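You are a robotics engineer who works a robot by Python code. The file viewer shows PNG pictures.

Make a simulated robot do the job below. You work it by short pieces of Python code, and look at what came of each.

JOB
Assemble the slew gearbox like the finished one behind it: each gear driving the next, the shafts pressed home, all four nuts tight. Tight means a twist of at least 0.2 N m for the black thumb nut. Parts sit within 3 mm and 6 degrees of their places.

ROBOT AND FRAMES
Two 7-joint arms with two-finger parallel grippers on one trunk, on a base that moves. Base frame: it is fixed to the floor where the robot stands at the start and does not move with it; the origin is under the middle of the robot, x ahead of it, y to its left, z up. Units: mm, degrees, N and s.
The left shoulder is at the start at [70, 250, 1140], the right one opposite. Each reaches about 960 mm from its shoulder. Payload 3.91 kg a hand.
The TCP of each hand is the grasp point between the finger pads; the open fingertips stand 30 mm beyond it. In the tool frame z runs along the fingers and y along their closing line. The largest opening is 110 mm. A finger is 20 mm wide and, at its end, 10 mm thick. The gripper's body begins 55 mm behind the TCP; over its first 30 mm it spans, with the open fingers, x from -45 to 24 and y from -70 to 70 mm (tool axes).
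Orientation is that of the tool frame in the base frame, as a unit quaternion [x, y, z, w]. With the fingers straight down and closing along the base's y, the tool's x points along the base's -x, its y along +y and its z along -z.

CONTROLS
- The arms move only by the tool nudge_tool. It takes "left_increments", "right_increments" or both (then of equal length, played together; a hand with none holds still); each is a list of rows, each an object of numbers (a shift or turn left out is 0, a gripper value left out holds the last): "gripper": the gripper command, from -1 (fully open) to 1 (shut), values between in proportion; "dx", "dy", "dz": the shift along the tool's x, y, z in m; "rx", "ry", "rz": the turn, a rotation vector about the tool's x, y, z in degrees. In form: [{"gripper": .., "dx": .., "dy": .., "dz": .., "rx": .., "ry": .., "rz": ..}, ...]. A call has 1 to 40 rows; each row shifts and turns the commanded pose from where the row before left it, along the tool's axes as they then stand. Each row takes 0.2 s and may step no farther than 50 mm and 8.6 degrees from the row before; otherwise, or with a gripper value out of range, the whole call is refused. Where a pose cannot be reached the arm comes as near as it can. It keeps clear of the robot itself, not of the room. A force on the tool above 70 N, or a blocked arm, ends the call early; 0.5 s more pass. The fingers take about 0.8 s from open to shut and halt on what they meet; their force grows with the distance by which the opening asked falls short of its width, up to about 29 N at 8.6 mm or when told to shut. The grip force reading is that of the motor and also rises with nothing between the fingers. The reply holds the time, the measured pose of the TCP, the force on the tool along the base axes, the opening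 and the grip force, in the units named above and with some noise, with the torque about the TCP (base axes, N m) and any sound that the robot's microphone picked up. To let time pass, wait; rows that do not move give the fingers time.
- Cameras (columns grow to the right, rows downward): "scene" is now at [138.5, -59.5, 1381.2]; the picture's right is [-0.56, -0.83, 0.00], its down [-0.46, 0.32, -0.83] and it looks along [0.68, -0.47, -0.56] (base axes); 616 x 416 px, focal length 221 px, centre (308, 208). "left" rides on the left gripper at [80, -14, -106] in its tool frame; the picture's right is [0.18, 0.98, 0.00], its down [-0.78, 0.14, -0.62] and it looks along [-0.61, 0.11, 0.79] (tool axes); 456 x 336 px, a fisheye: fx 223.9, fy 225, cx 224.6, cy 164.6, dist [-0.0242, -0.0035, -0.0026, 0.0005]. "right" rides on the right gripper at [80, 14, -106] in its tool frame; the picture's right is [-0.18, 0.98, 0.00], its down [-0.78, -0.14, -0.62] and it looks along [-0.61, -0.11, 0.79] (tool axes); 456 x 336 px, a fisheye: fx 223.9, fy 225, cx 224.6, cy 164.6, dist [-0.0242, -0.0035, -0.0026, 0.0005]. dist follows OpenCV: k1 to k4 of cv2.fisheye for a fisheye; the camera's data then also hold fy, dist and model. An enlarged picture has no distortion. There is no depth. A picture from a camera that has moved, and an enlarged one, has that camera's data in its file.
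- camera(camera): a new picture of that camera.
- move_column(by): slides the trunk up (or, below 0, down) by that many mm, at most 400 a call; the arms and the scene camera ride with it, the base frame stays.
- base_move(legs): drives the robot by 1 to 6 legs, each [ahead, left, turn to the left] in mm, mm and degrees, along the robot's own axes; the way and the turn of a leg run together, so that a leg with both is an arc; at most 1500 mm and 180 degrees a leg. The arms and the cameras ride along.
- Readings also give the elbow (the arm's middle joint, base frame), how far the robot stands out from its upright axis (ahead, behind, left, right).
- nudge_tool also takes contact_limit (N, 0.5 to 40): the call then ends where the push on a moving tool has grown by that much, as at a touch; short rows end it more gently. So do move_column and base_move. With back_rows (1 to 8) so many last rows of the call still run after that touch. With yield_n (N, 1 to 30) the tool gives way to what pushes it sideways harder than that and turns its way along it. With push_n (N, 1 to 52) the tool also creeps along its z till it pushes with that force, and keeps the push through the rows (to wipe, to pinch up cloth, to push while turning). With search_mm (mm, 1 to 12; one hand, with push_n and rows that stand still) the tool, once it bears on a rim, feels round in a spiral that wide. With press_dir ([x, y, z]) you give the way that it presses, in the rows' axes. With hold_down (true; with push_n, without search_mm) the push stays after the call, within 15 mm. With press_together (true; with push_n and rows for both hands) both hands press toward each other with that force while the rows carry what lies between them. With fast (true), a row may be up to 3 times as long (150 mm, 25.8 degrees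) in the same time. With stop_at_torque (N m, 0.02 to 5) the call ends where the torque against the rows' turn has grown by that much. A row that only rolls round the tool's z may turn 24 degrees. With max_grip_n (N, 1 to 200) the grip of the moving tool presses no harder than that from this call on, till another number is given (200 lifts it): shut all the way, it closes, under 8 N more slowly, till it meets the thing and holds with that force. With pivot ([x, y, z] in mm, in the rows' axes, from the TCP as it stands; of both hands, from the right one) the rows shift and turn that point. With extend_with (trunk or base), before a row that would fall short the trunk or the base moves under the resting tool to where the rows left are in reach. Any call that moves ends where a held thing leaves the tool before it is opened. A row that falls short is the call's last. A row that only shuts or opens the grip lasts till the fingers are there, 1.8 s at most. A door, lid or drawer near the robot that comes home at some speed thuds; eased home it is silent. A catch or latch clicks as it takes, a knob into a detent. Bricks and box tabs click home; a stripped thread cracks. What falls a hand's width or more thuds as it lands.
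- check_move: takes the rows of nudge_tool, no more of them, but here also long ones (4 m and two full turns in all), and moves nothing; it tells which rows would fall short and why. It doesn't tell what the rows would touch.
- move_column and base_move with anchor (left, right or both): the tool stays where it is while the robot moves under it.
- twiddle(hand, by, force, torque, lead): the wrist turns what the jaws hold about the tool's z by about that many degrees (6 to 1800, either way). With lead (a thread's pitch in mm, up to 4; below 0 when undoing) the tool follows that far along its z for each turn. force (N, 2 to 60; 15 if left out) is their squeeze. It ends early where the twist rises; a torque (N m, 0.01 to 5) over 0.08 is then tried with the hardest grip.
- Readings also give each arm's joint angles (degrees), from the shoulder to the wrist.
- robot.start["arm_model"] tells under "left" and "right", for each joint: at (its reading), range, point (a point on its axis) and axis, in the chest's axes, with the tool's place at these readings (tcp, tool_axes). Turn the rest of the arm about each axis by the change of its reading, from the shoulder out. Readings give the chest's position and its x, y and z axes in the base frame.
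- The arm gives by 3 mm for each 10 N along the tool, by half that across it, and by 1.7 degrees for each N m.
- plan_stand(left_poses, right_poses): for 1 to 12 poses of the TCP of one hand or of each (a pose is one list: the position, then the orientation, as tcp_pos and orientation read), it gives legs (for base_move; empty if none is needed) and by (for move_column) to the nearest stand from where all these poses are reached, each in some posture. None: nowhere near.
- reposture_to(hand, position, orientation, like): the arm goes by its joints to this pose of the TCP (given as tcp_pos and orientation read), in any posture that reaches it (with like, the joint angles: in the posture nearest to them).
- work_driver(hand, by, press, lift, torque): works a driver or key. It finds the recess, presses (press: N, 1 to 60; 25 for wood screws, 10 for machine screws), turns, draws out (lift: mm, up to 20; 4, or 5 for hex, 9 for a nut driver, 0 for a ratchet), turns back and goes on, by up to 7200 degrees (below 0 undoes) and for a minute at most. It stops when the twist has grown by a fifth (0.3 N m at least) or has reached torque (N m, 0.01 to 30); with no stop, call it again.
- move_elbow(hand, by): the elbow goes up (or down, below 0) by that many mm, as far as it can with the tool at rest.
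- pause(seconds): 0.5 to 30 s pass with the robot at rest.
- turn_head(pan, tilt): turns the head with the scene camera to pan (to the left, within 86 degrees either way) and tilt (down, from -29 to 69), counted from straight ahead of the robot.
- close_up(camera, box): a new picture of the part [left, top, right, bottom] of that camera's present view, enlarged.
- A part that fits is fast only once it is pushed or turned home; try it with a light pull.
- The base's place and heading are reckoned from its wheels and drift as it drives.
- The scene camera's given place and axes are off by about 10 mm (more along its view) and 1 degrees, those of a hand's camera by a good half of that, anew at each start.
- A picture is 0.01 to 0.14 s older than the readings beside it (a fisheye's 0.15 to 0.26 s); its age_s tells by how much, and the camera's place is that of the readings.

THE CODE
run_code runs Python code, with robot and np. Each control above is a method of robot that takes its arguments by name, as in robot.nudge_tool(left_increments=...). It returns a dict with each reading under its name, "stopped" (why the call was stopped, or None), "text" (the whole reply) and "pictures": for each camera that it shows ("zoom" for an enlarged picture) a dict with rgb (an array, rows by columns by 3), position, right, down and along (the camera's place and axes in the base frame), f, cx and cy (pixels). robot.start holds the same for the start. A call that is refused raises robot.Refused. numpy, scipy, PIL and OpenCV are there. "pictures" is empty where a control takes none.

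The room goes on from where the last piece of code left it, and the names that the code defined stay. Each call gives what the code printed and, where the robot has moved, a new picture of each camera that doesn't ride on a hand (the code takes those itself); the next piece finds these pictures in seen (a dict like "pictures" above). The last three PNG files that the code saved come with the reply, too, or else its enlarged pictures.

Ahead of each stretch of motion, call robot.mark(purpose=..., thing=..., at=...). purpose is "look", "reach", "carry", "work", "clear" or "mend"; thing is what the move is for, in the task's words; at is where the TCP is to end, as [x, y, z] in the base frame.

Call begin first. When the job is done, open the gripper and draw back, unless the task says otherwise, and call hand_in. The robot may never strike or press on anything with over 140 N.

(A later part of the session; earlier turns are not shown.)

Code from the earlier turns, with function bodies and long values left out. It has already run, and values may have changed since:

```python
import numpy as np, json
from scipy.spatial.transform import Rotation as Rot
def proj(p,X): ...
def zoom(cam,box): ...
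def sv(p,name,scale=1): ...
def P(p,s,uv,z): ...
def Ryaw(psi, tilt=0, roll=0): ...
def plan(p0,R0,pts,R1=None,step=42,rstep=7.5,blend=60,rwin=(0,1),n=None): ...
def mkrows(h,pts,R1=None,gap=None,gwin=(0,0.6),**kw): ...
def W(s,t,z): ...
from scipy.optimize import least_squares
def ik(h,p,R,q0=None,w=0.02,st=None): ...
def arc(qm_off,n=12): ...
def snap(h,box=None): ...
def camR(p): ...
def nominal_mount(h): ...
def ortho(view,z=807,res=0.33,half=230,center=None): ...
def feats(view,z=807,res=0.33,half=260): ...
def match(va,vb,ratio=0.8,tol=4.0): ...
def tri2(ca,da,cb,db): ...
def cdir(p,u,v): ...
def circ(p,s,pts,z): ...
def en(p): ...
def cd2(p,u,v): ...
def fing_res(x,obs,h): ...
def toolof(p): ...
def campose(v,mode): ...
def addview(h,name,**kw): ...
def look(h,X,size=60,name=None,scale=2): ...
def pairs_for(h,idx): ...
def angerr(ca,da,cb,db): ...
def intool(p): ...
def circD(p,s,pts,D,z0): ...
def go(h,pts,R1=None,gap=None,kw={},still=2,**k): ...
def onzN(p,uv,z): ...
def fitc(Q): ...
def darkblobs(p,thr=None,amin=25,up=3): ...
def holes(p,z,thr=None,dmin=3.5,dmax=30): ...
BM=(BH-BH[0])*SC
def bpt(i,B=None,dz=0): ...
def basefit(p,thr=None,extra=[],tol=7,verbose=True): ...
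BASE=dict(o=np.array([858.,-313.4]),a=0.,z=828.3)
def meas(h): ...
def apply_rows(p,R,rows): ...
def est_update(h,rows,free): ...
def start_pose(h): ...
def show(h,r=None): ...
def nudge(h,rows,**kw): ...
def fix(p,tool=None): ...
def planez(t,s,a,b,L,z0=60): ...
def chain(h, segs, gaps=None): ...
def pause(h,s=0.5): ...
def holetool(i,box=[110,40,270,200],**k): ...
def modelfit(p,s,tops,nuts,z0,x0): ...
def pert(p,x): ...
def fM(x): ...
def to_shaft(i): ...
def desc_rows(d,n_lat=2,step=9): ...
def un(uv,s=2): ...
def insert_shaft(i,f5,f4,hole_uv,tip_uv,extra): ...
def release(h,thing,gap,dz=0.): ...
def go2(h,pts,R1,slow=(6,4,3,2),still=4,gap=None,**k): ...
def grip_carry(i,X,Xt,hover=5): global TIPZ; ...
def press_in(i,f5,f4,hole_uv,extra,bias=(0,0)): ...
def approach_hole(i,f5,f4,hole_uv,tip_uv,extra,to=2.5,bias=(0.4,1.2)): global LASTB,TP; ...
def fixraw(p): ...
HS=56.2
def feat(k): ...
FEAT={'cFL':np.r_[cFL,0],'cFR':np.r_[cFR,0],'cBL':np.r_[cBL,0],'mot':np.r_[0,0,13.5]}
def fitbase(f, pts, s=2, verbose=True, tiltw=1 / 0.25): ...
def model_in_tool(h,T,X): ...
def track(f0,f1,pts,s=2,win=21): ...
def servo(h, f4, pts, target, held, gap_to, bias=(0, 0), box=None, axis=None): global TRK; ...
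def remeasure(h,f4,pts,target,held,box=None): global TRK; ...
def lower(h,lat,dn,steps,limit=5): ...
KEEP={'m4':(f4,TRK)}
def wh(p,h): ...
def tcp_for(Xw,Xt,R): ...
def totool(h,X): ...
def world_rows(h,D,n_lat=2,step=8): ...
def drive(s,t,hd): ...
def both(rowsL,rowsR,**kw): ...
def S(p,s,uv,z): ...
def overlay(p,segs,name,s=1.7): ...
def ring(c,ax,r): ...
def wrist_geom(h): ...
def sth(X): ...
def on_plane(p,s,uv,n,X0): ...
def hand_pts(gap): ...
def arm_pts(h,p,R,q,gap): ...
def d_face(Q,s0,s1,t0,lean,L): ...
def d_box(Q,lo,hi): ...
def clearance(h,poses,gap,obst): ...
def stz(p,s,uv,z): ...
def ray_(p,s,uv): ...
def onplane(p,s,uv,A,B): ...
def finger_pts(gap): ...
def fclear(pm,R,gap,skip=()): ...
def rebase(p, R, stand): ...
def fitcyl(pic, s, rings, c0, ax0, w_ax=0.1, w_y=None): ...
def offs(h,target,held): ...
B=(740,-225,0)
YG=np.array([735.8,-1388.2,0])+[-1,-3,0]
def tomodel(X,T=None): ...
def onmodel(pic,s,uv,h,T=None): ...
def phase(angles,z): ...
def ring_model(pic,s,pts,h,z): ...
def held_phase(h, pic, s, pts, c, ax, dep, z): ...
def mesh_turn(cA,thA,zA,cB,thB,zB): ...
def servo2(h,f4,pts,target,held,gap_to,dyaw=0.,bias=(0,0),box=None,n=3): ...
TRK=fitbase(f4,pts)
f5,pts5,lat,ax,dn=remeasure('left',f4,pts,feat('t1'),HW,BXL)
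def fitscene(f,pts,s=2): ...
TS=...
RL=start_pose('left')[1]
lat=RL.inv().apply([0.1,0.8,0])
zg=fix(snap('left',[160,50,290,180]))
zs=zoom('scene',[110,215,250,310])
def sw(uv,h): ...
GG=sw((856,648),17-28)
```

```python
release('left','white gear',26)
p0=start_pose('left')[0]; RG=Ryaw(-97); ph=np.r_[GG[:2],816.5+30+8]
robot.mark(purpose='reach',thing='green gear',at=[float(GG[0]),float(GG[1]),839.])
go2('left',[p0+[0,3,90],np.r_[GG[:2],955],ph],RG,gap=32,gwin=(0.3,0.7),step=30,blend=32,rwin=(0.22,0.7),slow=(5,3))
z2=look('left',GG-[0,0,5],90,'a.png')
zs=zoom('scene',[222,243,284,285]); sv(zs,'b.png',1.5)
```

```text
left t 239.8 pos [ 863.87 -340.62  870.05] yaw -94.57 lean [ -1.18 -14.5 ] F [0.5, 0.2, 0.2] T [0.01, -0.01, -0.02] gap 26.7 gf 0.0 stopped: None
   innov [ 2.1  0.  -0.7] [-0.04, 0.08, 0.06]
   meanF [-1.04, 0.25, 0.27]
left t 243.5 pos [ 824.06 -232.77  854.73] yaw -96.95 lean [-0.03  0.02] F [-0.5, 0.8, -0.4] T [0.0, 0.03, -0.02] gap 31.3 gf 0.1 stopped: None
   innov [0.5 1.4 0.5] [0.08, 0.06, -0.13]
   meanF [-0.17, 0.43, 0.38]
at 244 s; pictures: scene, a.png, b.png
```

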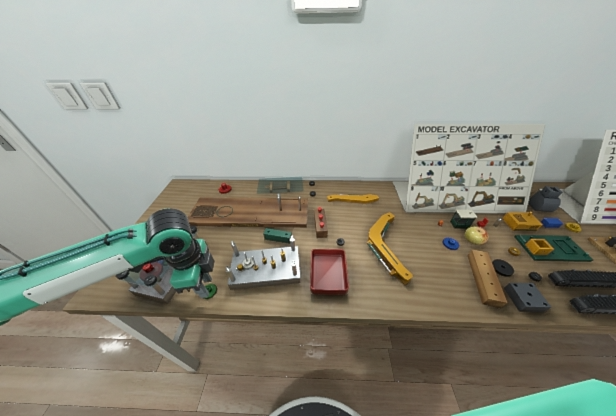

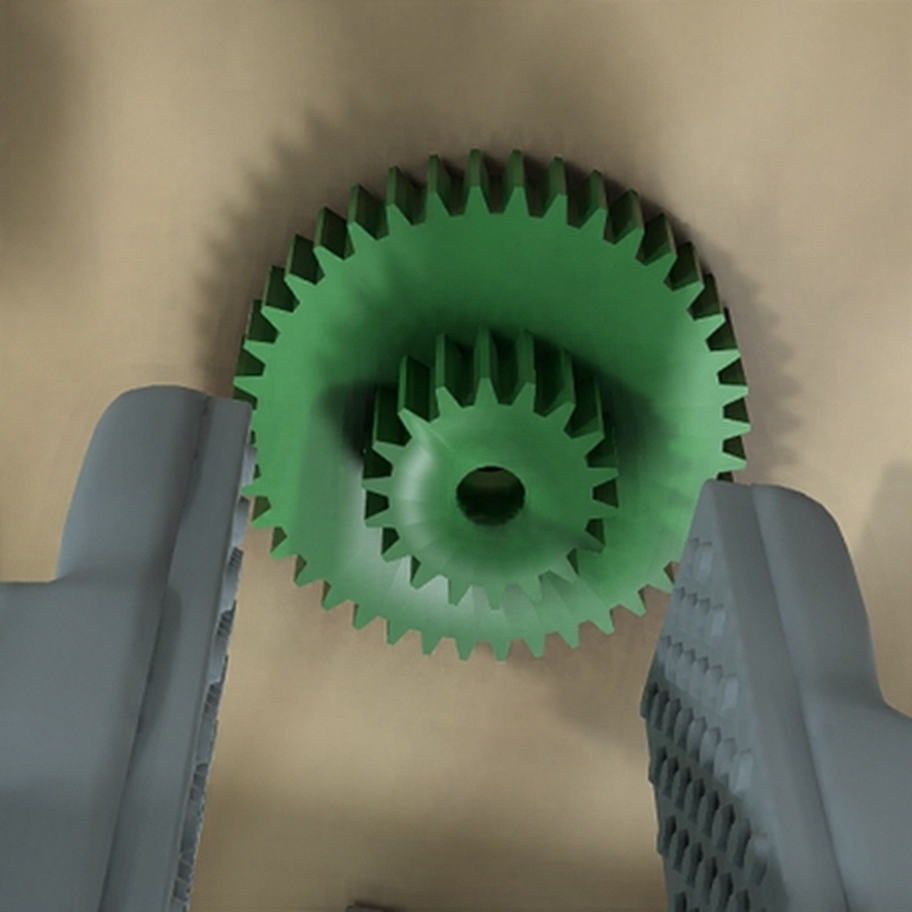

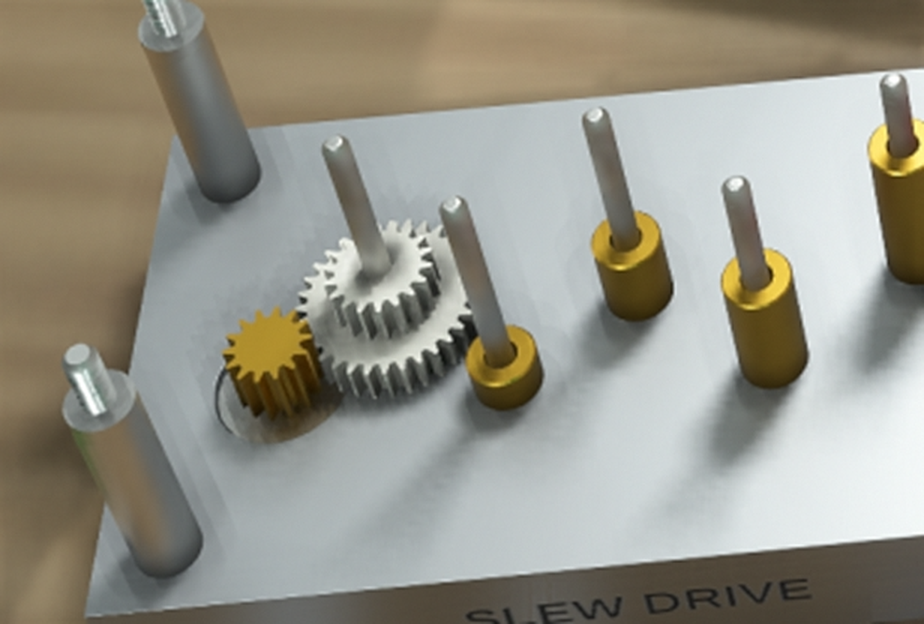

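```python
pin=[(486,379),(529,385),(570,403),(600,433),(616,472),(617,513),(604,549),(575,582),(539,601),(496,609),(453,603),(413,586),(383,557),(365,523),(364,483),(376,446),(402,411),(440,389)]
wt=[(476,188),(517,188),(559,195),(601,206),(638,226),(672,250),(701,282),(724,315),(738,351),(748,390),(750,428),(745,465),(434,194),(393,205),(353,223),(318,247),(287,276),(262,308),(245,343),(234,382),(355,626),(390,642),(427,654),(464,659),(502,660),(538,657),(576,647),(611,633),(642,613),(326,606),(296,583),(271,554)]
wb=[(475,150),(517,150),(558,157),(598,171),(634,190),(433,155),(393,166),(356,185),(323,208),(294,236),(270,267)]
print(circD(z2,2,pin,20,817),circD(z2,2,wt,42,808),circD(z2,2,wb,42,800))
print(circ(z2,2,pin,816.5),circ(z2,2,wt,807.5),circ(z2,2,wb,799.5))
c,ax=fitcyl(intool(z2),2,[(pin,10,0),(wt,21,9),(wb,21,17)],[0,0,38],[0,0,1],w_ax=2)
Q=np.array([P(z2,2,uv,807.5)[:2] for uv in wt]); cc=circ(z2,2,wt,807.5)[0]
print([ (z,round(phase(np.arctan2(*(Q-cc).T[::-1]),z)[1],2)) for z in range(36,46)])
```

```text
[ 826.6 -232.7  815.5] [ 826.6 -232.2  806.8] [ 826.5 -232.   799.6]
(array([ 826.6, -232.2]), np.float64(19.864288058922973)) (array([ 826.5, -231.9]), np.float64(41.81240505988334)) (array([ 826.5, -232. ]), np.float64(42.014781220052065))
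top [0.89, 2.42, 38.35] axis [0.013, -0.0, 1.0] dtilt [0.  0.7] rms mm 0.095
[(36, np.float64(0.11)), (37, np.float64(0.29)), (38, np.float64(0.08)), (39, np.float64(0.11)), (40, np.float64(0.95)), (41, np.float64(0.17)), (42, np.float64(0.27)), (43, np.float64(0.07)), (44, np.float64(0.07)), (45, np.float64(0.17))]
at 244 s; pictures: none, as the robot has not moved
```

```python
d=np.array([c[0],c[1],c[2]+9-31.3]); r=nudge('left',desc_rows(d,2,6)+[{}])
r=nudge('left',[dict(gripper=1.)],max_grip_n=25)
zg=fix(snap('left',[180,85,270,175])); sv(zg,'a.png',2); PICK={'green':start_pose('left')}
```

```text
left t 244.6 pos [ 825.02 -230.75  839.3 ] yaw -96.91 lean [-0.07  0.06] F [0.5, -0.3, -0.1] T [0.01, 0.01, 0.0] gap 31.3 gf 0.0 stopped: None
   innov [-1.8  1.7  0.7] [0.13, 0.07, -0.12]
left t 245.6 pos [ 825.04 -230.65  839.08] yaw -96.90 lean [-0.03  0.1 ] F [0.3, 0.1, -0.4] T [-0.02, -0.01, 0.01] gap 16.2 gf 21.0 stopped: None
   innov [ 0.   0.2 -0.4] [-0.11, 0.14, -0.04]
   meanF [-0.04, 0.01, -0.03]
at 246 s; pictures: scene, a.png
```

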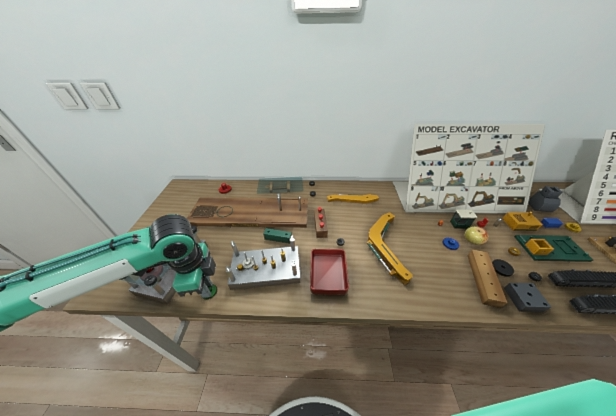

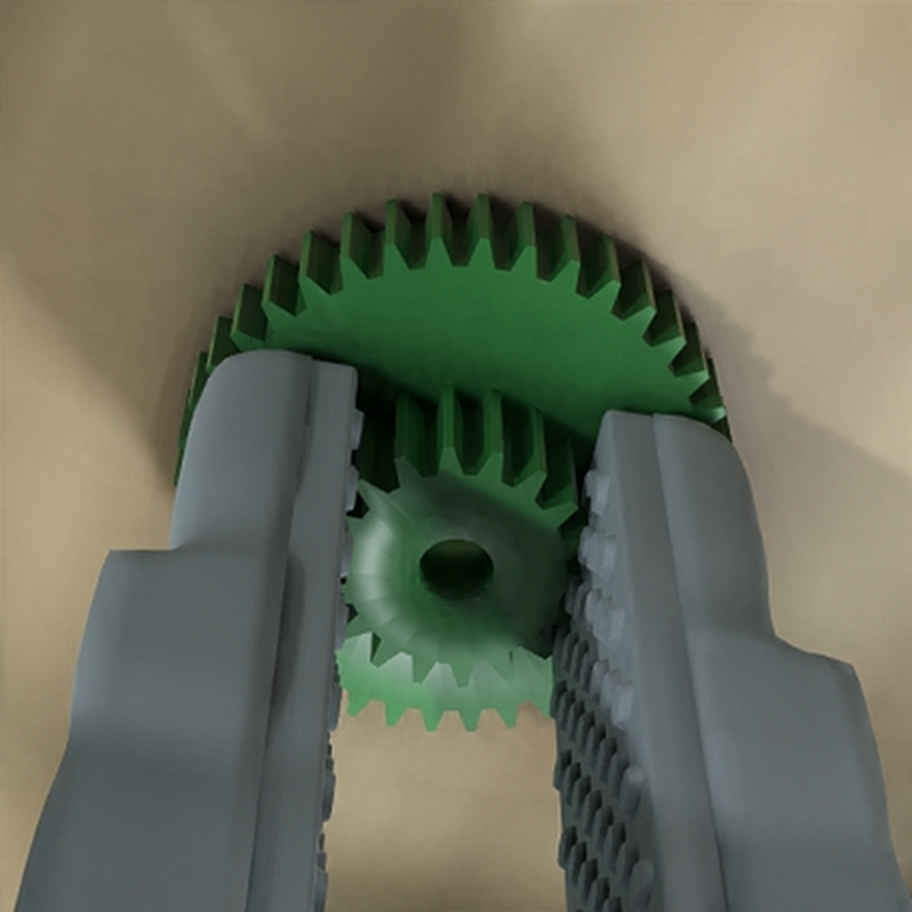

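```python
pl,Rl=rebase(W(235,150,985),Ryaw(-97),B); print(sth(pl))
p0=start_pose('left')[0]
robot.mark(purpose='carry',thing='green gear',at=[float(x) for x in W(235,150,985)])
r=go('left',[p0+[0,0,135],pl],Rl,blend=35,rwin=(0.3,1),still=0)
if r:
    robot.mark(purpose='reach',thing='yellow gear',at=[float(YG[0]),float(YG[1]),839.])
    drive(*B); print(start_pose('left')[0],start_pose('right')[0])
    z1=look('right',YG+[0,0,810],130,'a.png')
    zg=fix(snap('left',[180,85,270,175])); sv(zg,'b.png',2)
```

```text
[[177.5  54.1 185. ]]
left t 248.2 pos [864.61 -50.33 984.55] yaw -102.56 lean [ 0.07 -0.09] F [-0.2, 1.0, -1.1] T [-0.01, 0.01, 0.04] gap 16.2 gf 20.8 stopped: None
   innov [ 0.4 -1.8 -0.9] [-0.23, -0.2, 0.18]
leg [ 117.1 -125.8    5.5]
None [440.9, -515.9, 0.2] [ 742.2 -225.5]
[ 942.2 -137.1  983.8] [  732.3 -1397.8   984.2]
at 251 s; pictures: scene, a.png, b.png
```

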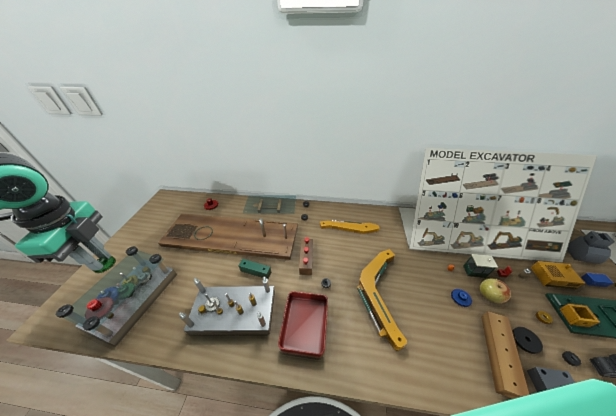

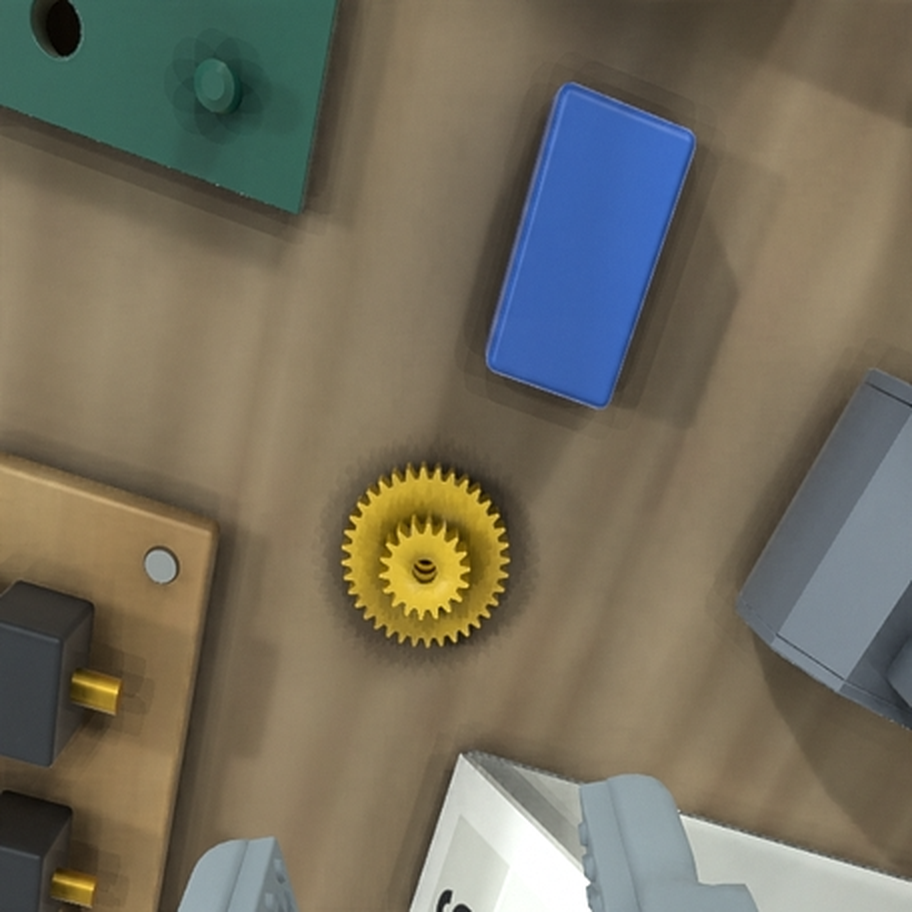

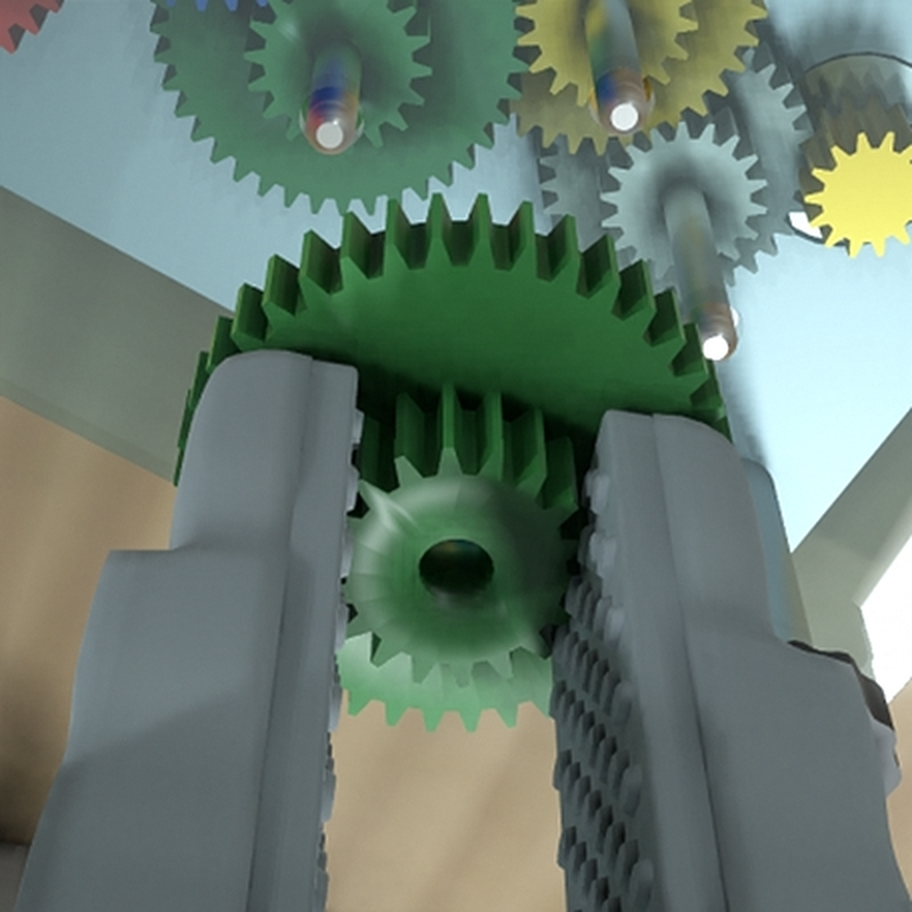

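```python
Y=P(z1,2,(424,570),817); cr=sth(P(z1,2,(464,755),802))[0]; print(Y,sth(Y),cr)
ob2={'rec':lambda Q:d_face(Q,cr[0],1950,cr[1],29,320),'bucket':lambda Q:d_box(Q,[cr[0]-104,cr[1]+44,0],[cr[0]-37,cr[1]+131,90])}
RY=Ryaw(-80); ph=np.r_[Y[:2],817+38]
clearance('right',[(ph+[0,0,k],RY) for k in (120,80,40,0,-16)],36,ob2)
robot.mark(purpose='reach',thing='yellow gear',at=[float(Y[0]),float(Y[1]),839.])
go2('right',[ph],RY,gap=32,step=30,slow=(5,3))
z1=look('right',Y-[0,0,5],90,'a.png')
```

```text
[  727.5 -1394.7   817. ] [[1509.1  291.    17. ]] [1553.4  312.5    2. ]
q end [  75.7  100.   -98.8   64.6  -77.4   70.6 -137.7] err 0.0 [(('hand', 'bucket'), 7, 4)]
right t 253.8 pos [  727.74 -1393.61   855.23] yaw -79.99 lean [-0.02 -0.04] F [-0.1, 0.8, -0.7] T [-0.02, 0.04, -0.01] gap 33.1 gf 0.2 stopped: None
   innov [0.5 2.2 0.5] [0.09, -0.11, -0.03]
   meanF [0.13, 0.24, 0.17]
at 254 s; pictures: scene, a.png
```

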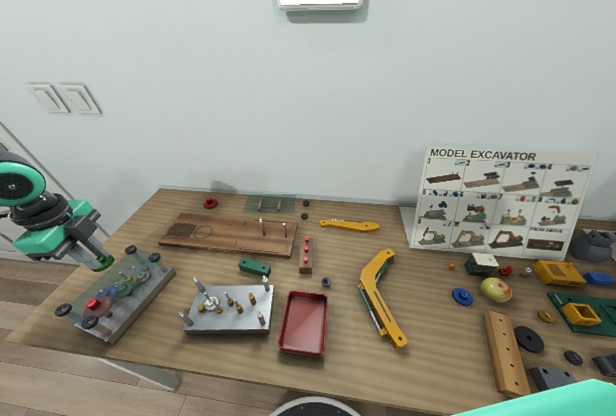

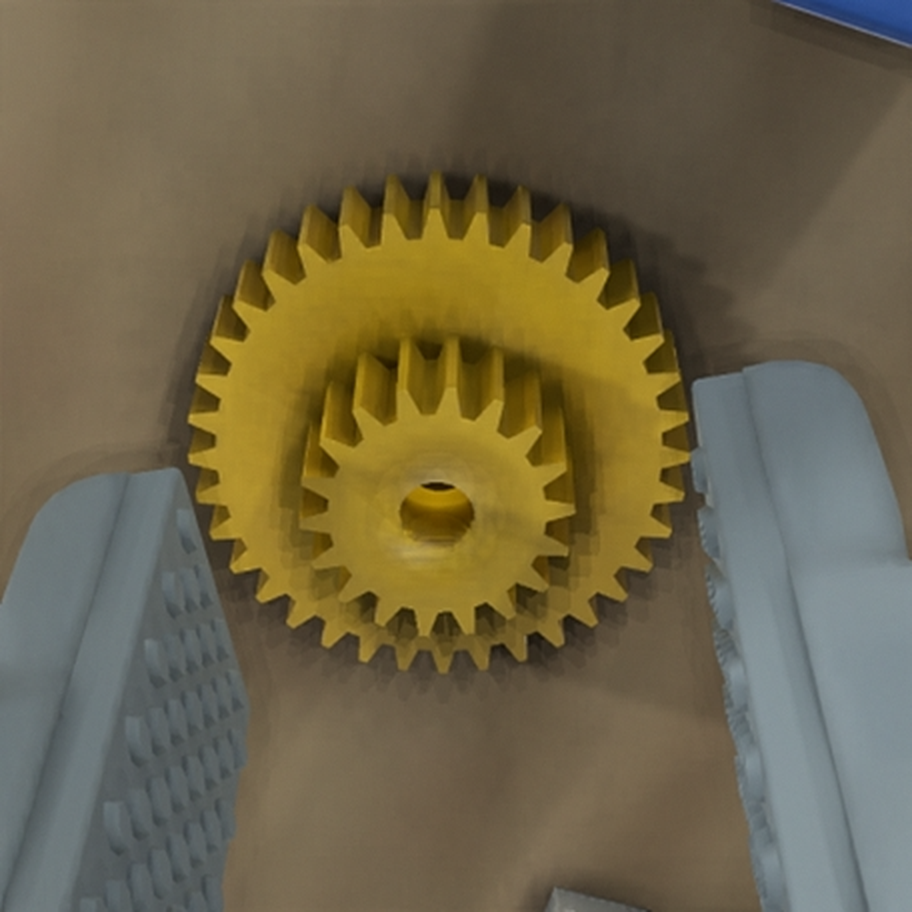

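```python
pin=[(451,388),(498,402),(537,429),(564,467),(573,511),(567,553),(545,590),(511,619),(468,634),(424,636),(380,623),(342,598),(314,564),(303,523),(306,479),(324,440),(358,409),(402,390)]
wt=[(435,209),(481,212),(526,225),(569,243),(606,269),(637,301),(662,337),(680,376),(688,417),(689,457),(683,497),(670,535),(649,570),(624,599),(592,626),(558,646),(521,660),(483,669),(443,672),(403,669),(364,660),(326,645),(291,625),(258,599),(232,569),(211,535),(197,498),(190,459),(190,418),(197,376),(213,337),(237,300),(266,269),(303,243),(343,224),(388,212)]
print(len(pin),len(wt),circD(z1,2,pin,20,817),circD(z1,2,wt,38,808))
c,ax=fitcyl(intool(z1),2,[(pin,10,0),(wt,19,9)],[0,0,38],[0,0,1],w_ax=5)
d=np.array([c[0],c[1],c[2]+9-31.3]); print(d)
if np.linalg.norm(d[:2])<5 and 12<d[2]<19:
    r=nudge('right',desc_rows(d,2,6)+[{}])
    r=nudge('right',[dict(gripper=1.)],max_grip_n=25)
    zy=fix(snap('right',[185,85,275,175])); sv(zy,'a.png',2); PICK['yellow']=start_pose('right')
```

```text
18 36 [  726.  -1395.4   816.2] [  726.  -1394.7   807.9]
top [-0.78, -1.88, 37.92] axis [0.012, 0.005, 1.0] dtilt [-0.3  0.7] rms mm 0.102
[-0.8 -1.9 15.6]
right t 254.9 pos [  726.02 -1394.14   839.53] yaw -79.99 lean [-0.03 -0.05] F [0.3, -0.2, -0.8] T [-0.02, 0.0, -0.02] gap 33.1 gf 0.0 stopped: None
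   innov [-0.   1.2 -0.2] [0.02, -0.02, -0.0]
right t 255.9 pos [  726.04 -1393.59   839.74] yaw -79.99 lean [-0.1  -0.01] F [-1.1, 0.0, -0.2] T [0.0, 0.0, -0.01] gap 15.7 gf 21.3 stopped: None
   innov [0.  1.1 0.4] [0.18, 0.15, 0.01]
   meanF [-0.04, -0.19, 0.03]
at 256 s; pictures: scene, a.png
```

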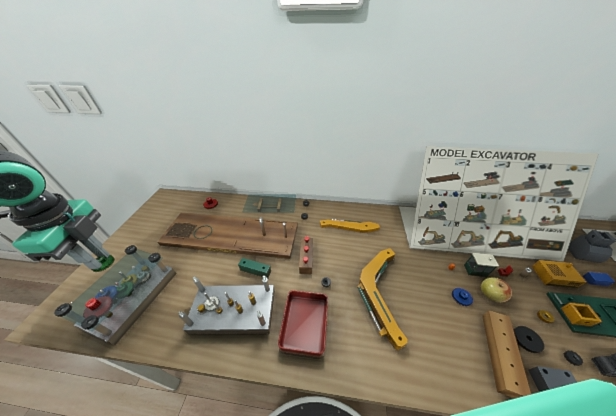

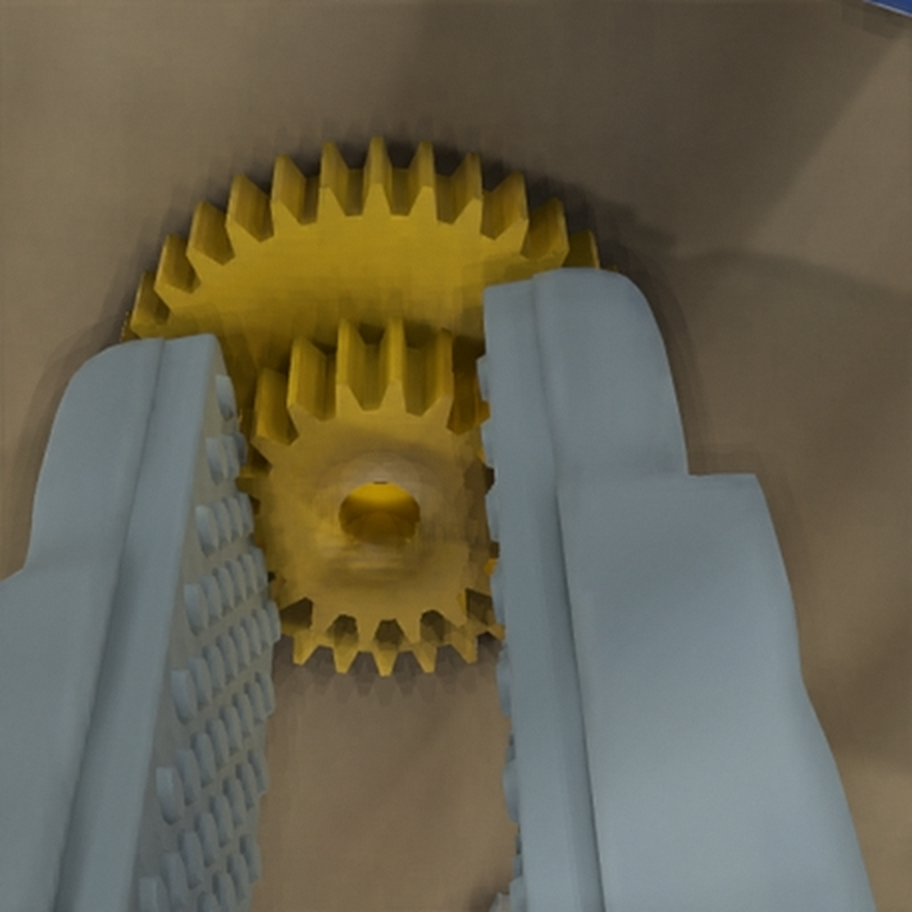

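```python
zs=zoom('scene',[175,270,280,340]); sv(zs,'a.png',2)
print({k:np.round(proj(zs,TRK[0].apply(feat(k))+TRK[1])[0]*2) for k in ['t1','t2','t3','t4','t5','mot','sFL','sBL','cFL','cFR']})
```

```text
{'t1': array([327., 301.]), 't2': array([417., 380.]), 't3': array([570., 293.]), 't4': array([681., 383.]), 't5': array([851., 281.]), 'mot': array([276., 463.]), 'sFL': array([ 24., 527.]), 'sBL': array([202., 111.]), 'cFL': array([ 59., 728.]), 'cFR': array([1068.,  720.])}
at 256 s; pictures: a.png
```

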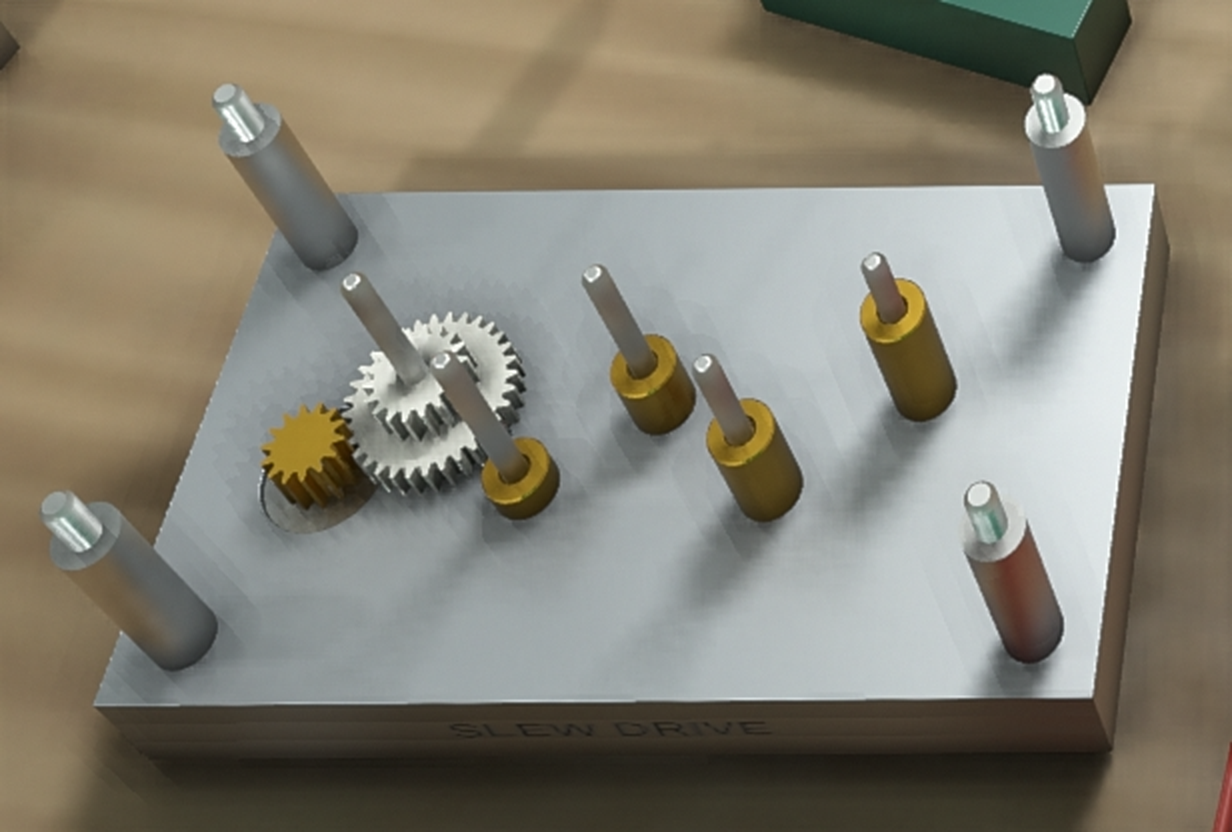

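```python
SPTS={'t1':(352,282),'t2':(442,361),'t3':(593,273),'t4':(705,363),'t5':(874,261),'mot':(308,443),'sFL':(57,504),'sBL':(225,94),'cFL':(93,705),'cFR':(1093,699)}
TS=fitscene(zs,SPTS)
print('sBR',onmodel(zs,2,(1045,84),61.5,TS),'sFR',onmodel(zs,2,(980,494),61.5,TS),'cBR',onmodel(zs,2,(1154,184),0,TS))
for nm,uv in (('BR',(1056,121)),('FR',(995,531)),('BL',(250,129)),('FL',(85,535))): print(nm,onmodel(zs,2,uv,48,TS))
ypin=[(394,385),(442,398),(345,388),(299,404),(257,436),(322,627),(367,642),(412,641),(456,624)]
ywt=[(376,184),(424,187),(472,199),(522,221),(566,248),(327,188),(280,199),(236,219),(195,251),(161,286),(135,325),(300,661),(342,672),(385,675),(428,671),(470,660)]
ywb=[(376,137),(424,142),(471,153),(517,173),(557,197),(590,230),(329,141),(283,155),(240,175),(203,201),(169,235),(146,272)]
cY,aY=fitcyl(intool(zy),2,[(ypin,10,0),(ywt,19,9),(ywb,19,17)],[0,0,22],[0,0,1],w_ax=3)
HY=cY+17*aY; print(HY)
off=np.array([-2.2,2.9,0]); BASE['o']=(TS[1]+off)[:2]; BASE['a']=float(TS[0].as_rotvec()[2])
RY2=Ryaw(-99); p2=tcp_for(bpt(2,dz=HS+12),HY,RY2); p0=start_pose('right')[0]
wp=[p0+[0,0,150],W(1000,190,990),p2+[0,0,50],p2+[0,0,12]]
rows=mkrows('right',wp,RY2,step=46,blend=60,rwin=(0.15,0.85)); print(len(rows),robot.check_move(right_increments=rows)['text'])
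ps=plan(*start_pose('right'),wp,RY2,step=46,blend=60,rwin=(0.15,0.85)); q=None
for i,(p,R) in enumerate(ps):
    q,e=ik('right',p,R,q)
    if i%4==0 or i==len(ps)-1: print(np.round(sth(p)[0]),np.round(q),round(e,1))
```

```text
base [857.08, -329.13, 827.75, -0.42, -1.0, -0.19] px res [1.2 1.1 1.4 0.7 0.7 2.  3.8 4.4 1.  1.5]
sBR [  23.6 -154.2   61.5] sFR [ -55.7 -141.    61.5] cBR [  32.9 -168.9    0. ]
BR [  23.2 -154.4   48. ]
FR [ -56.8 -141.5   48. ]
BL [50.5  8.3 48. ]
FL [-28.7  21.7  48. ]
top [-1.84, 0.08, 23.02] axis [0.011, 0.002, 1.0] dtilt [-0.1  0.7] rms mm 0.148
[-1.6  0.1 40. ]
28 right hand would fall short: row 16, 17 (row 16: joint 4 at its end (1 is at the shoulder); short by 12.0 mm and 0.0 degrees; another posture of the arm reaches the last pose; with extend_with the robot looks for a place from which the rows are in reach)
[1508.  289.   55.] [  73.  101.  -94.   66.  -78.   73. -137.] 0.0
[1454.  279.  190.] [  76.  108.  -75.   80.  -86.   93. -127.] 0.0
[1275.  244.  190.] [ 77. 113. -75. 113. -84.  91. -95.] 0.0
[1095.  209.  190.] [ 78. 103. -70. 136. -82.  94. -58.] 0.0
[915. 179. 189.] [ 81.  70. -70. 144. -82.  99. -14.] 0.6
[734. 154. 188.] [ 85.  34. -76. 134. -85. 101.  17.] 0.0
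[553. 130. 187.] [ 87.   6. -81. 111. -89.  99.  24.] 0.0
[487. 121. 149.] [ 85.  -3. -85. 101. -94.  96.  22.] 0.0
at 256 s; pictures: scene
```

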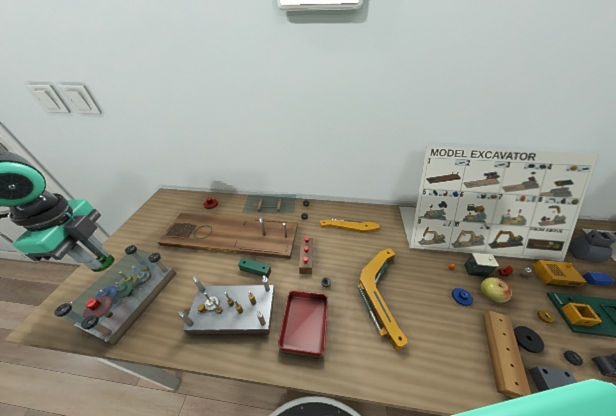

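```python
FEAT['sBR']=np.array([23.3,-154.3,61.5]); FEAT['sFR']=np.array([-56.4,-141.3,61.5]); FEAT['cBR']=np.array([32.9,-168.9,0])
robot.mark(purpose='carry',thing='yellow gear',at=[float(x) for x in p2-[0,0,59]])
r=go2('right',[p0+[0,0,150],W(900,255,990),p2+[0,0,50],p2],RY2,step=46,blend=70,rwin=(0.15,0.85),slow=(6,4,2))
if r:
    BX=[150,5,300,155]; f4=fix(snap('right',BX)); sv(f4,'a.png',2)
    zs=zoom('scene',[175,265,250,315]); sv(zs,'b.png',2)
```

```text
right t 263.7 pos [ 843.26 -365.87  935.67] yaw -99.07 lean [ 0.13 -0.03] F [0.6, 0.1, 0.7] T [-0.02, 0.05, 0.0] gap 15.7 gf 21.3 stopped: None
   innov [-1.1 -0.8 -1.7] [-0.38, -0.03, 0.19]
   meanF [-0.15, -0.07, -0.24]
at 264 s; pictures: scene, a.png, b.png
```

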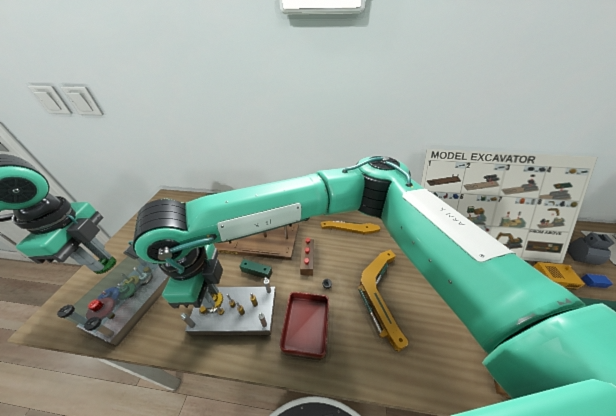

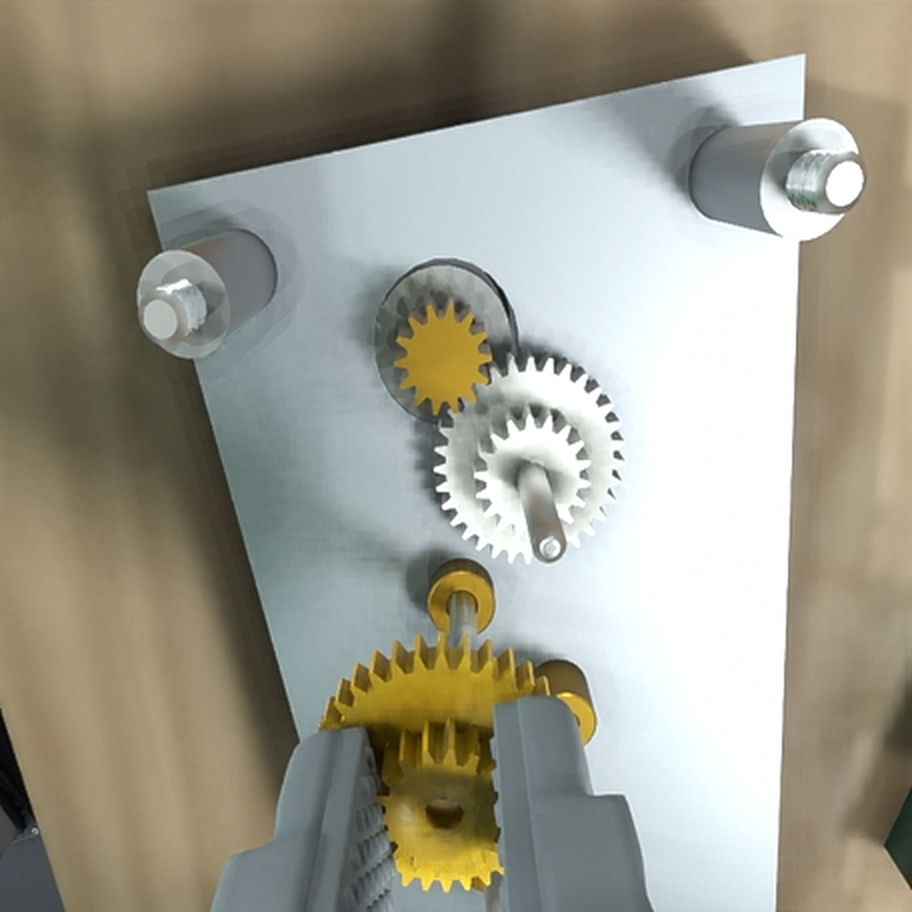

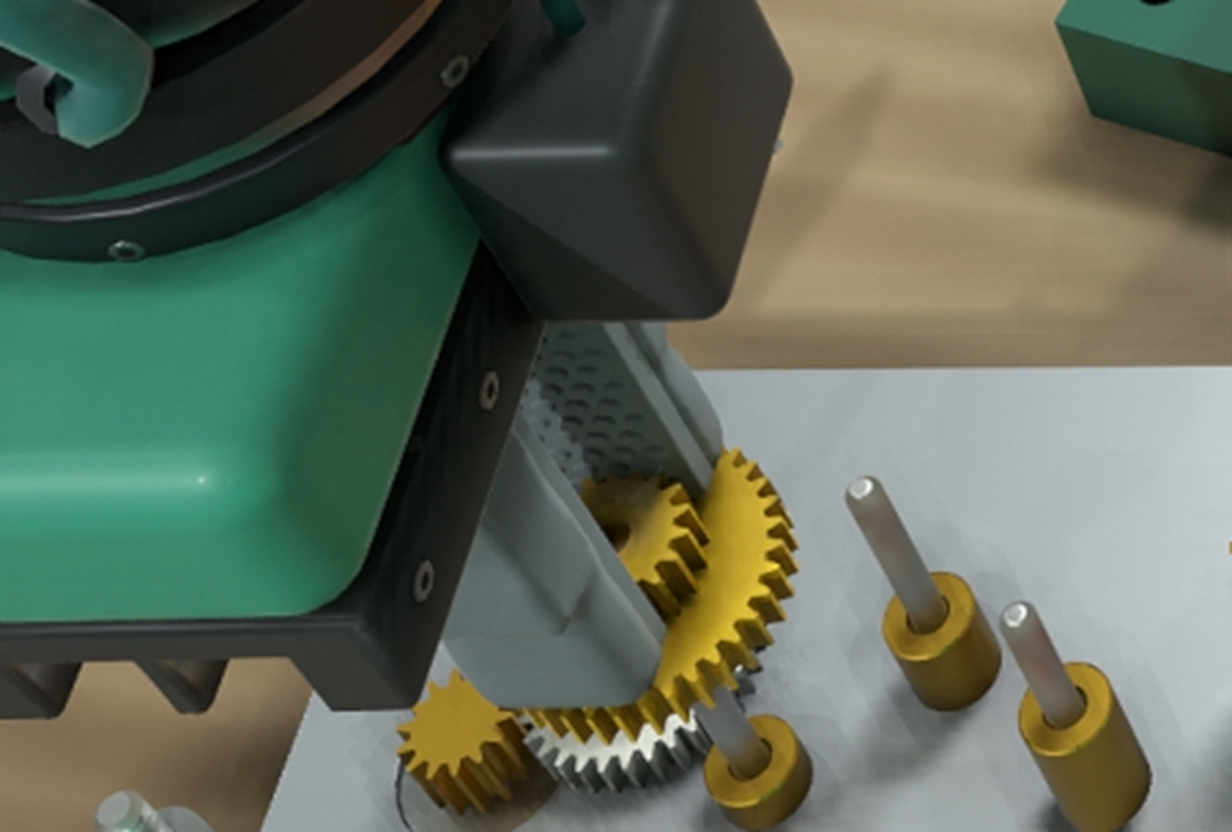

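```python
pts={'cFL':(147,191),'cBL':(805,53),'sFL':(161,318),'sBL':(844,184),'mot':(443,358),'t1':(549,546)}
TRK=fitbase(f4,pts); lat,ax,dn=offs('right',feat('t2'),HY)
zm=look('right',TRK[0].apply(np.r_[BM[1],17])+TRK[1],40,'a.png')
zy2=fix(snap('right',[185,85,275,175])); sv(zy2,'b.png',2)
```

```text
base [ 857.88 -325.73  826.85   -0.2    -0.09    0.27] px res [0.8 2.6 3.5 2.1 2.8 0.7]
lateral [1.61, 3.74, 0.03] gap 12.5 dn [-0.002, -0.007, 1.0]
at 264 s; pictures: a.png, b.png
```

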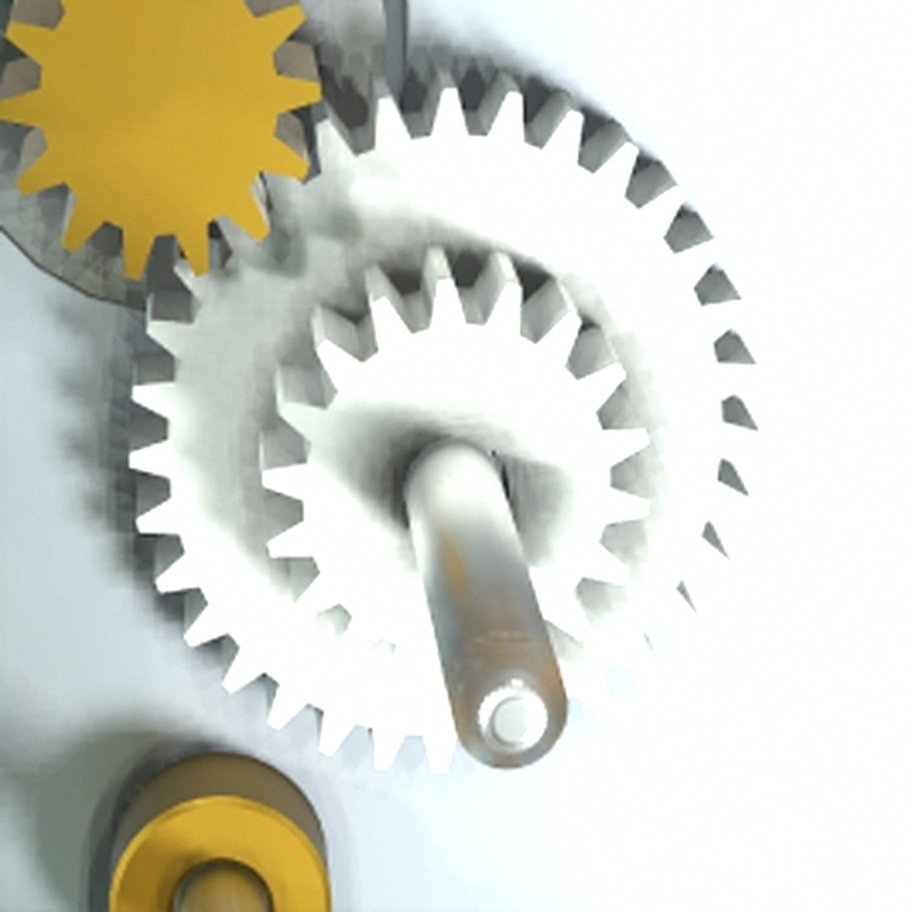

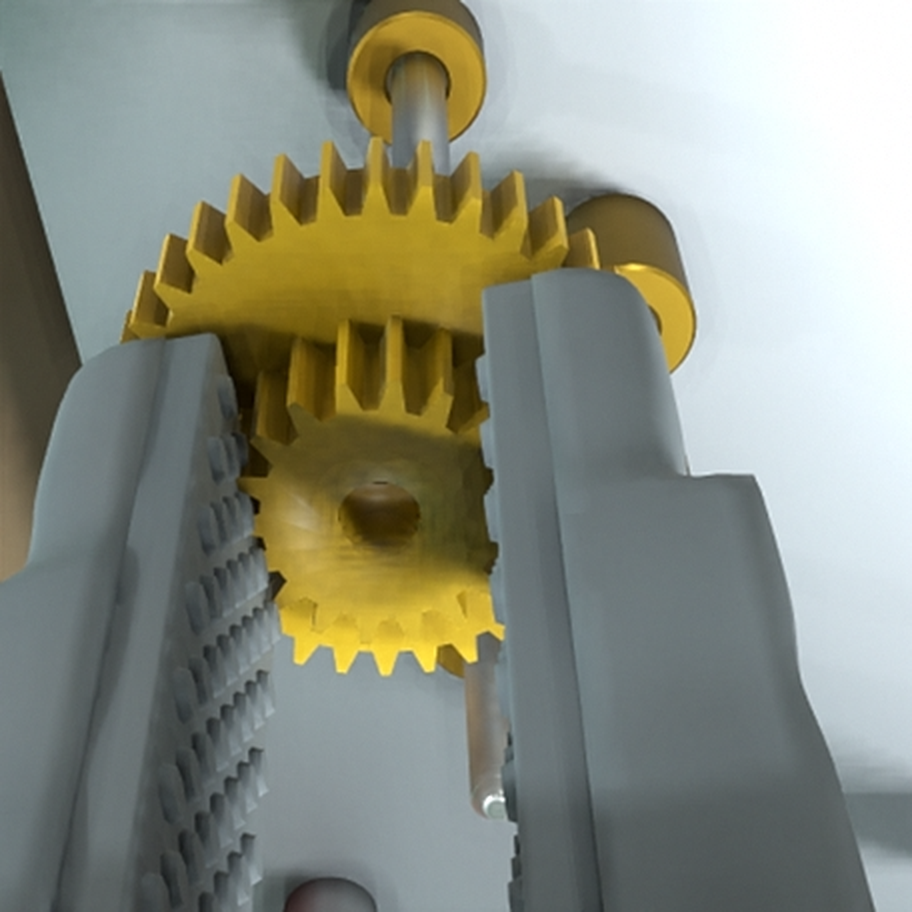

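```python
def reproj(pa,sa,uv,pb,sb):
    o,d=ray_(pa,sa,uv); q=proj(pb,o+d*150)[0]; return tuple((q+.5)*sb-.5)
FEAT['p2']=np.r_[BM[2],9.]
pts['t1']=reproj(zm,2,(511,720),f4,2); pts['p2']=reproj(zy2,2,(416,77),f4,2); t3x=reproj(zy2,2,(494,803),f4,2); print(pts,t3x)
zsb=zoom('scene',[175,270,280,340])
OBS=[(f4,dict(pts,t3=t3x),0.5),(KEEP['w1'][0],{'cFL':(307,169),'cBL':(903,309),'mot':(532,439),'b1':(576,511),'t3':(529,849),'sFL':(302,443),'sBL':(855,560)},0.5),
     (zsb,dict(SPTS,sBR=(1045,84),sFR=(980,494),cBR=(1154,184)),0.7)]
def bundle(OBS):
    keys=['cFL','cBL','cFR','cBR','sFL','sBL','sFR','sBR','mot']
    x0=np.r_[np.concatenate([FEAT[k][:2] for k in keys]),61.5,13.5,np.zeros(10),np.tile(np.r_[BASE['o'],828,0,0,0],len(OBS))]; nk=2*len(keys)
    def feats(x):
        F={k:np.r_[x[2*i:2*i+2],x[nk] if k[0]=='s' else x[nk+1] if k=='mot' else 0] for i,k in enumerate(keys)}
        M=BM.copy(); M[1:]+=x[nk+2:nk+12].reshape(5,2)
        for i in range(1,6): F['t%d'%i]=np.r_[M[i],HS]; F['b%d'%i]=np.r_[M[i],0]; F['p%d'%i]=np.r_[M[i],9*(i-1)]
        return F,M
    def res(x):
        F,M=feats(x); o=[]
        for j,(f,pp,sg) in enumerate(OBS):
            y=x[nk+12+6*j:nk+18+6*j]; Rb=Rot.from_rotvec(np.radians([y[4],y[5],0]))*Rot.from_euler('z',y[3],degrees=True)
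            o+=list(((proj(f,Rb.apply(np.array([F[k] for k in pp]))+y[:3])-np.array([un(uv,2) for uv in pp.values()]))/sg).ravel())
            o+=list(y[4:6]/(0.3 if 'hand' in f else 1.2))
        return np.r_[o,(x[:nk+2]-x0[:nk+2])/1.0,x[nk+2:nk+12]/0.15]
    s_=least_squares(res,x0,loss='soft_l1',f_scale=1.5); F,M=feats(s_.x)
    print('rms',np.sqrt(np.mean(s_.fun**2)),{k:np.round(F[k],2).tolist() for k in keys},np.round(M-BM,2).tolist()); return F,M,keys
F_,M_,keys=bundle(OBS)
```

```text
{'cFL': (147, 191), 'cBL': (805, 53), 'sFL': (161, 318), 'sBL': (844, 184), 'mot': (443, 358), 't1': (np.float64(549.5889777202985), np.float64(548.4860795955552)), 'p2': (np.float64(461.16717313824745), np.float64(603.1459763646587))} (np.float64(498.81376852372915), np.float64(953.5489026449065))
rms 15.932957359777822 {'cFL': [-38.71, 35.67, 0.0], 'cBL': [64.06, 18.92, 0.0], 'cFR': [-70.6, -151.96, 0.0], 'cBR': [32.76, -169.13, 0.0], 'sFL': [-28.93, 21.18, 61.63], 'sBL': [50.4, 8.07, 61.63], 'sFR': [-55.84, -140.92, 61.63], 'sBR': [23.49, -154.24, 61.63], 'mot': [-0.47, -0.38, 13.09]} [[0.0, 0.0], [0.04, 0.0], [0.05, 0.08], [-0.1, -0.02], [0.0, -0.03], [0.01, -0.02]]
at 264 s; pictures: 684_zoom.png
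```

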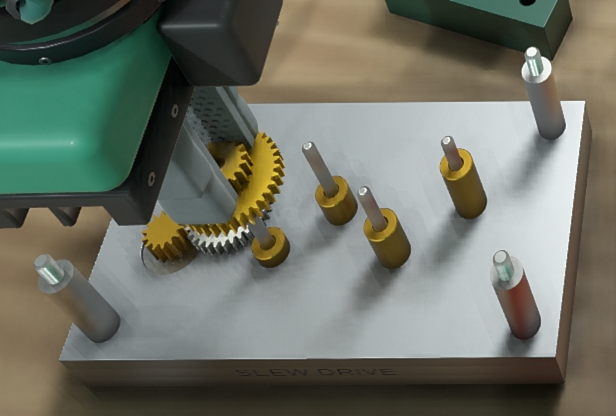

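```python
OBS[0]=(f4,dict(pts,t5=t3x),0.5)
F_,M_,keys=bundle(OBS)
for k in keys: FEAT[k]=F_[k]
BM[:]=M_
for i in range(2,6): FEAT['p%d'%i]=np.r_[BM[i],9.*(i-1)]
TRK=fitbase(f4,dict(pts,t5=t3x)); lat,ax,dn=offs('right',feat('t2'),HY)
wp_=[(445,278),(514,285),(576,317),(622,369),(648,437),(650,511),(629,580),(581,638),(378,297),(319,345),(280,408),(262,479),(270,549),(299,611)]
cA,thA=ring_model(zm,2,wp_,17,18)
ywt2=[(375,185),(423,187),(472,198),(519,217),(563,246),(326,189),(279,200),(234,220),(194,251),(160,286),(134,326),(300,662),(342,672),(385,675),(428,671),(470,660)]
ywb2=[(376,138),(424,141),(471,153),(517,172),(556,197),(590,230),(329,142),(283,156),(240,175),(203,202),(169,235),(146,271)]
cY,aY=fitcyl(intool(zy2),2,[(ypin,10,0),(ywt2,19,9),(ywb2,19,17)],[0,0,22],[0,0,1],w_ax=3); HY=cY+17*aY; print(HY)
thB=held_phase('right',zy2,2,ywt2,cY,aY,9,36); thB2=held_phase('right',zy2,2,ywb2,cY,aY,17,36)
dyaw=mesh_turn(cA,thA,18,BM[2],thB,36)
```

```text
rms 14.953135979819429 {'cFL': [-39.06, 35.98, 0.0], 'cBL': [64.51, 19.24, 0.0], 'cFR': [-70.85, -152.31, 0.0], 'cBR': [32.94, -169.48, 0.0], 'sFL': [-29.34, 21.61, 61.97], 'sBL': [50.71, 8.49, 61.97], 'sFR': [-56.15, -141.23, 61.97], 'sBR': [23.51, -154.54, 61.97], 'mot': [-0.55, -0.26, 13.04]} [[0.0, 0.0], [0.02, -0.02], [-0.02, -0.03], [0.11, 0.02], [-0.01, -0.03], [-0.07, 0.07]]
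base [ 857.97 -325.77  826.2    -0.74    0.21    0.15] px res [  0.8   0.7   1.2   1.4   1.4   1.1   1.3 143.3]
lateral [1.22, 3.34, 0.01] gap 13.4 dn [0.003, -0.005, 1.0]
ring centre [8.55, -22.03] D 20.46 phase -2.8 q 0.98
top [-1.83, 0.1, 23.03] axis [0.01, 0.0, 1.0] dtilt [-0.   0.6] rms mm 0.143
[-1.7  0.1 40. ]
held phase 2.2 q 0.86
held phase 2.3 q 0.92
centre distance 27.17 turn 0.49 deg (0.05 tooth)
at 264 s; pictures: none, as the robot has not moved
```

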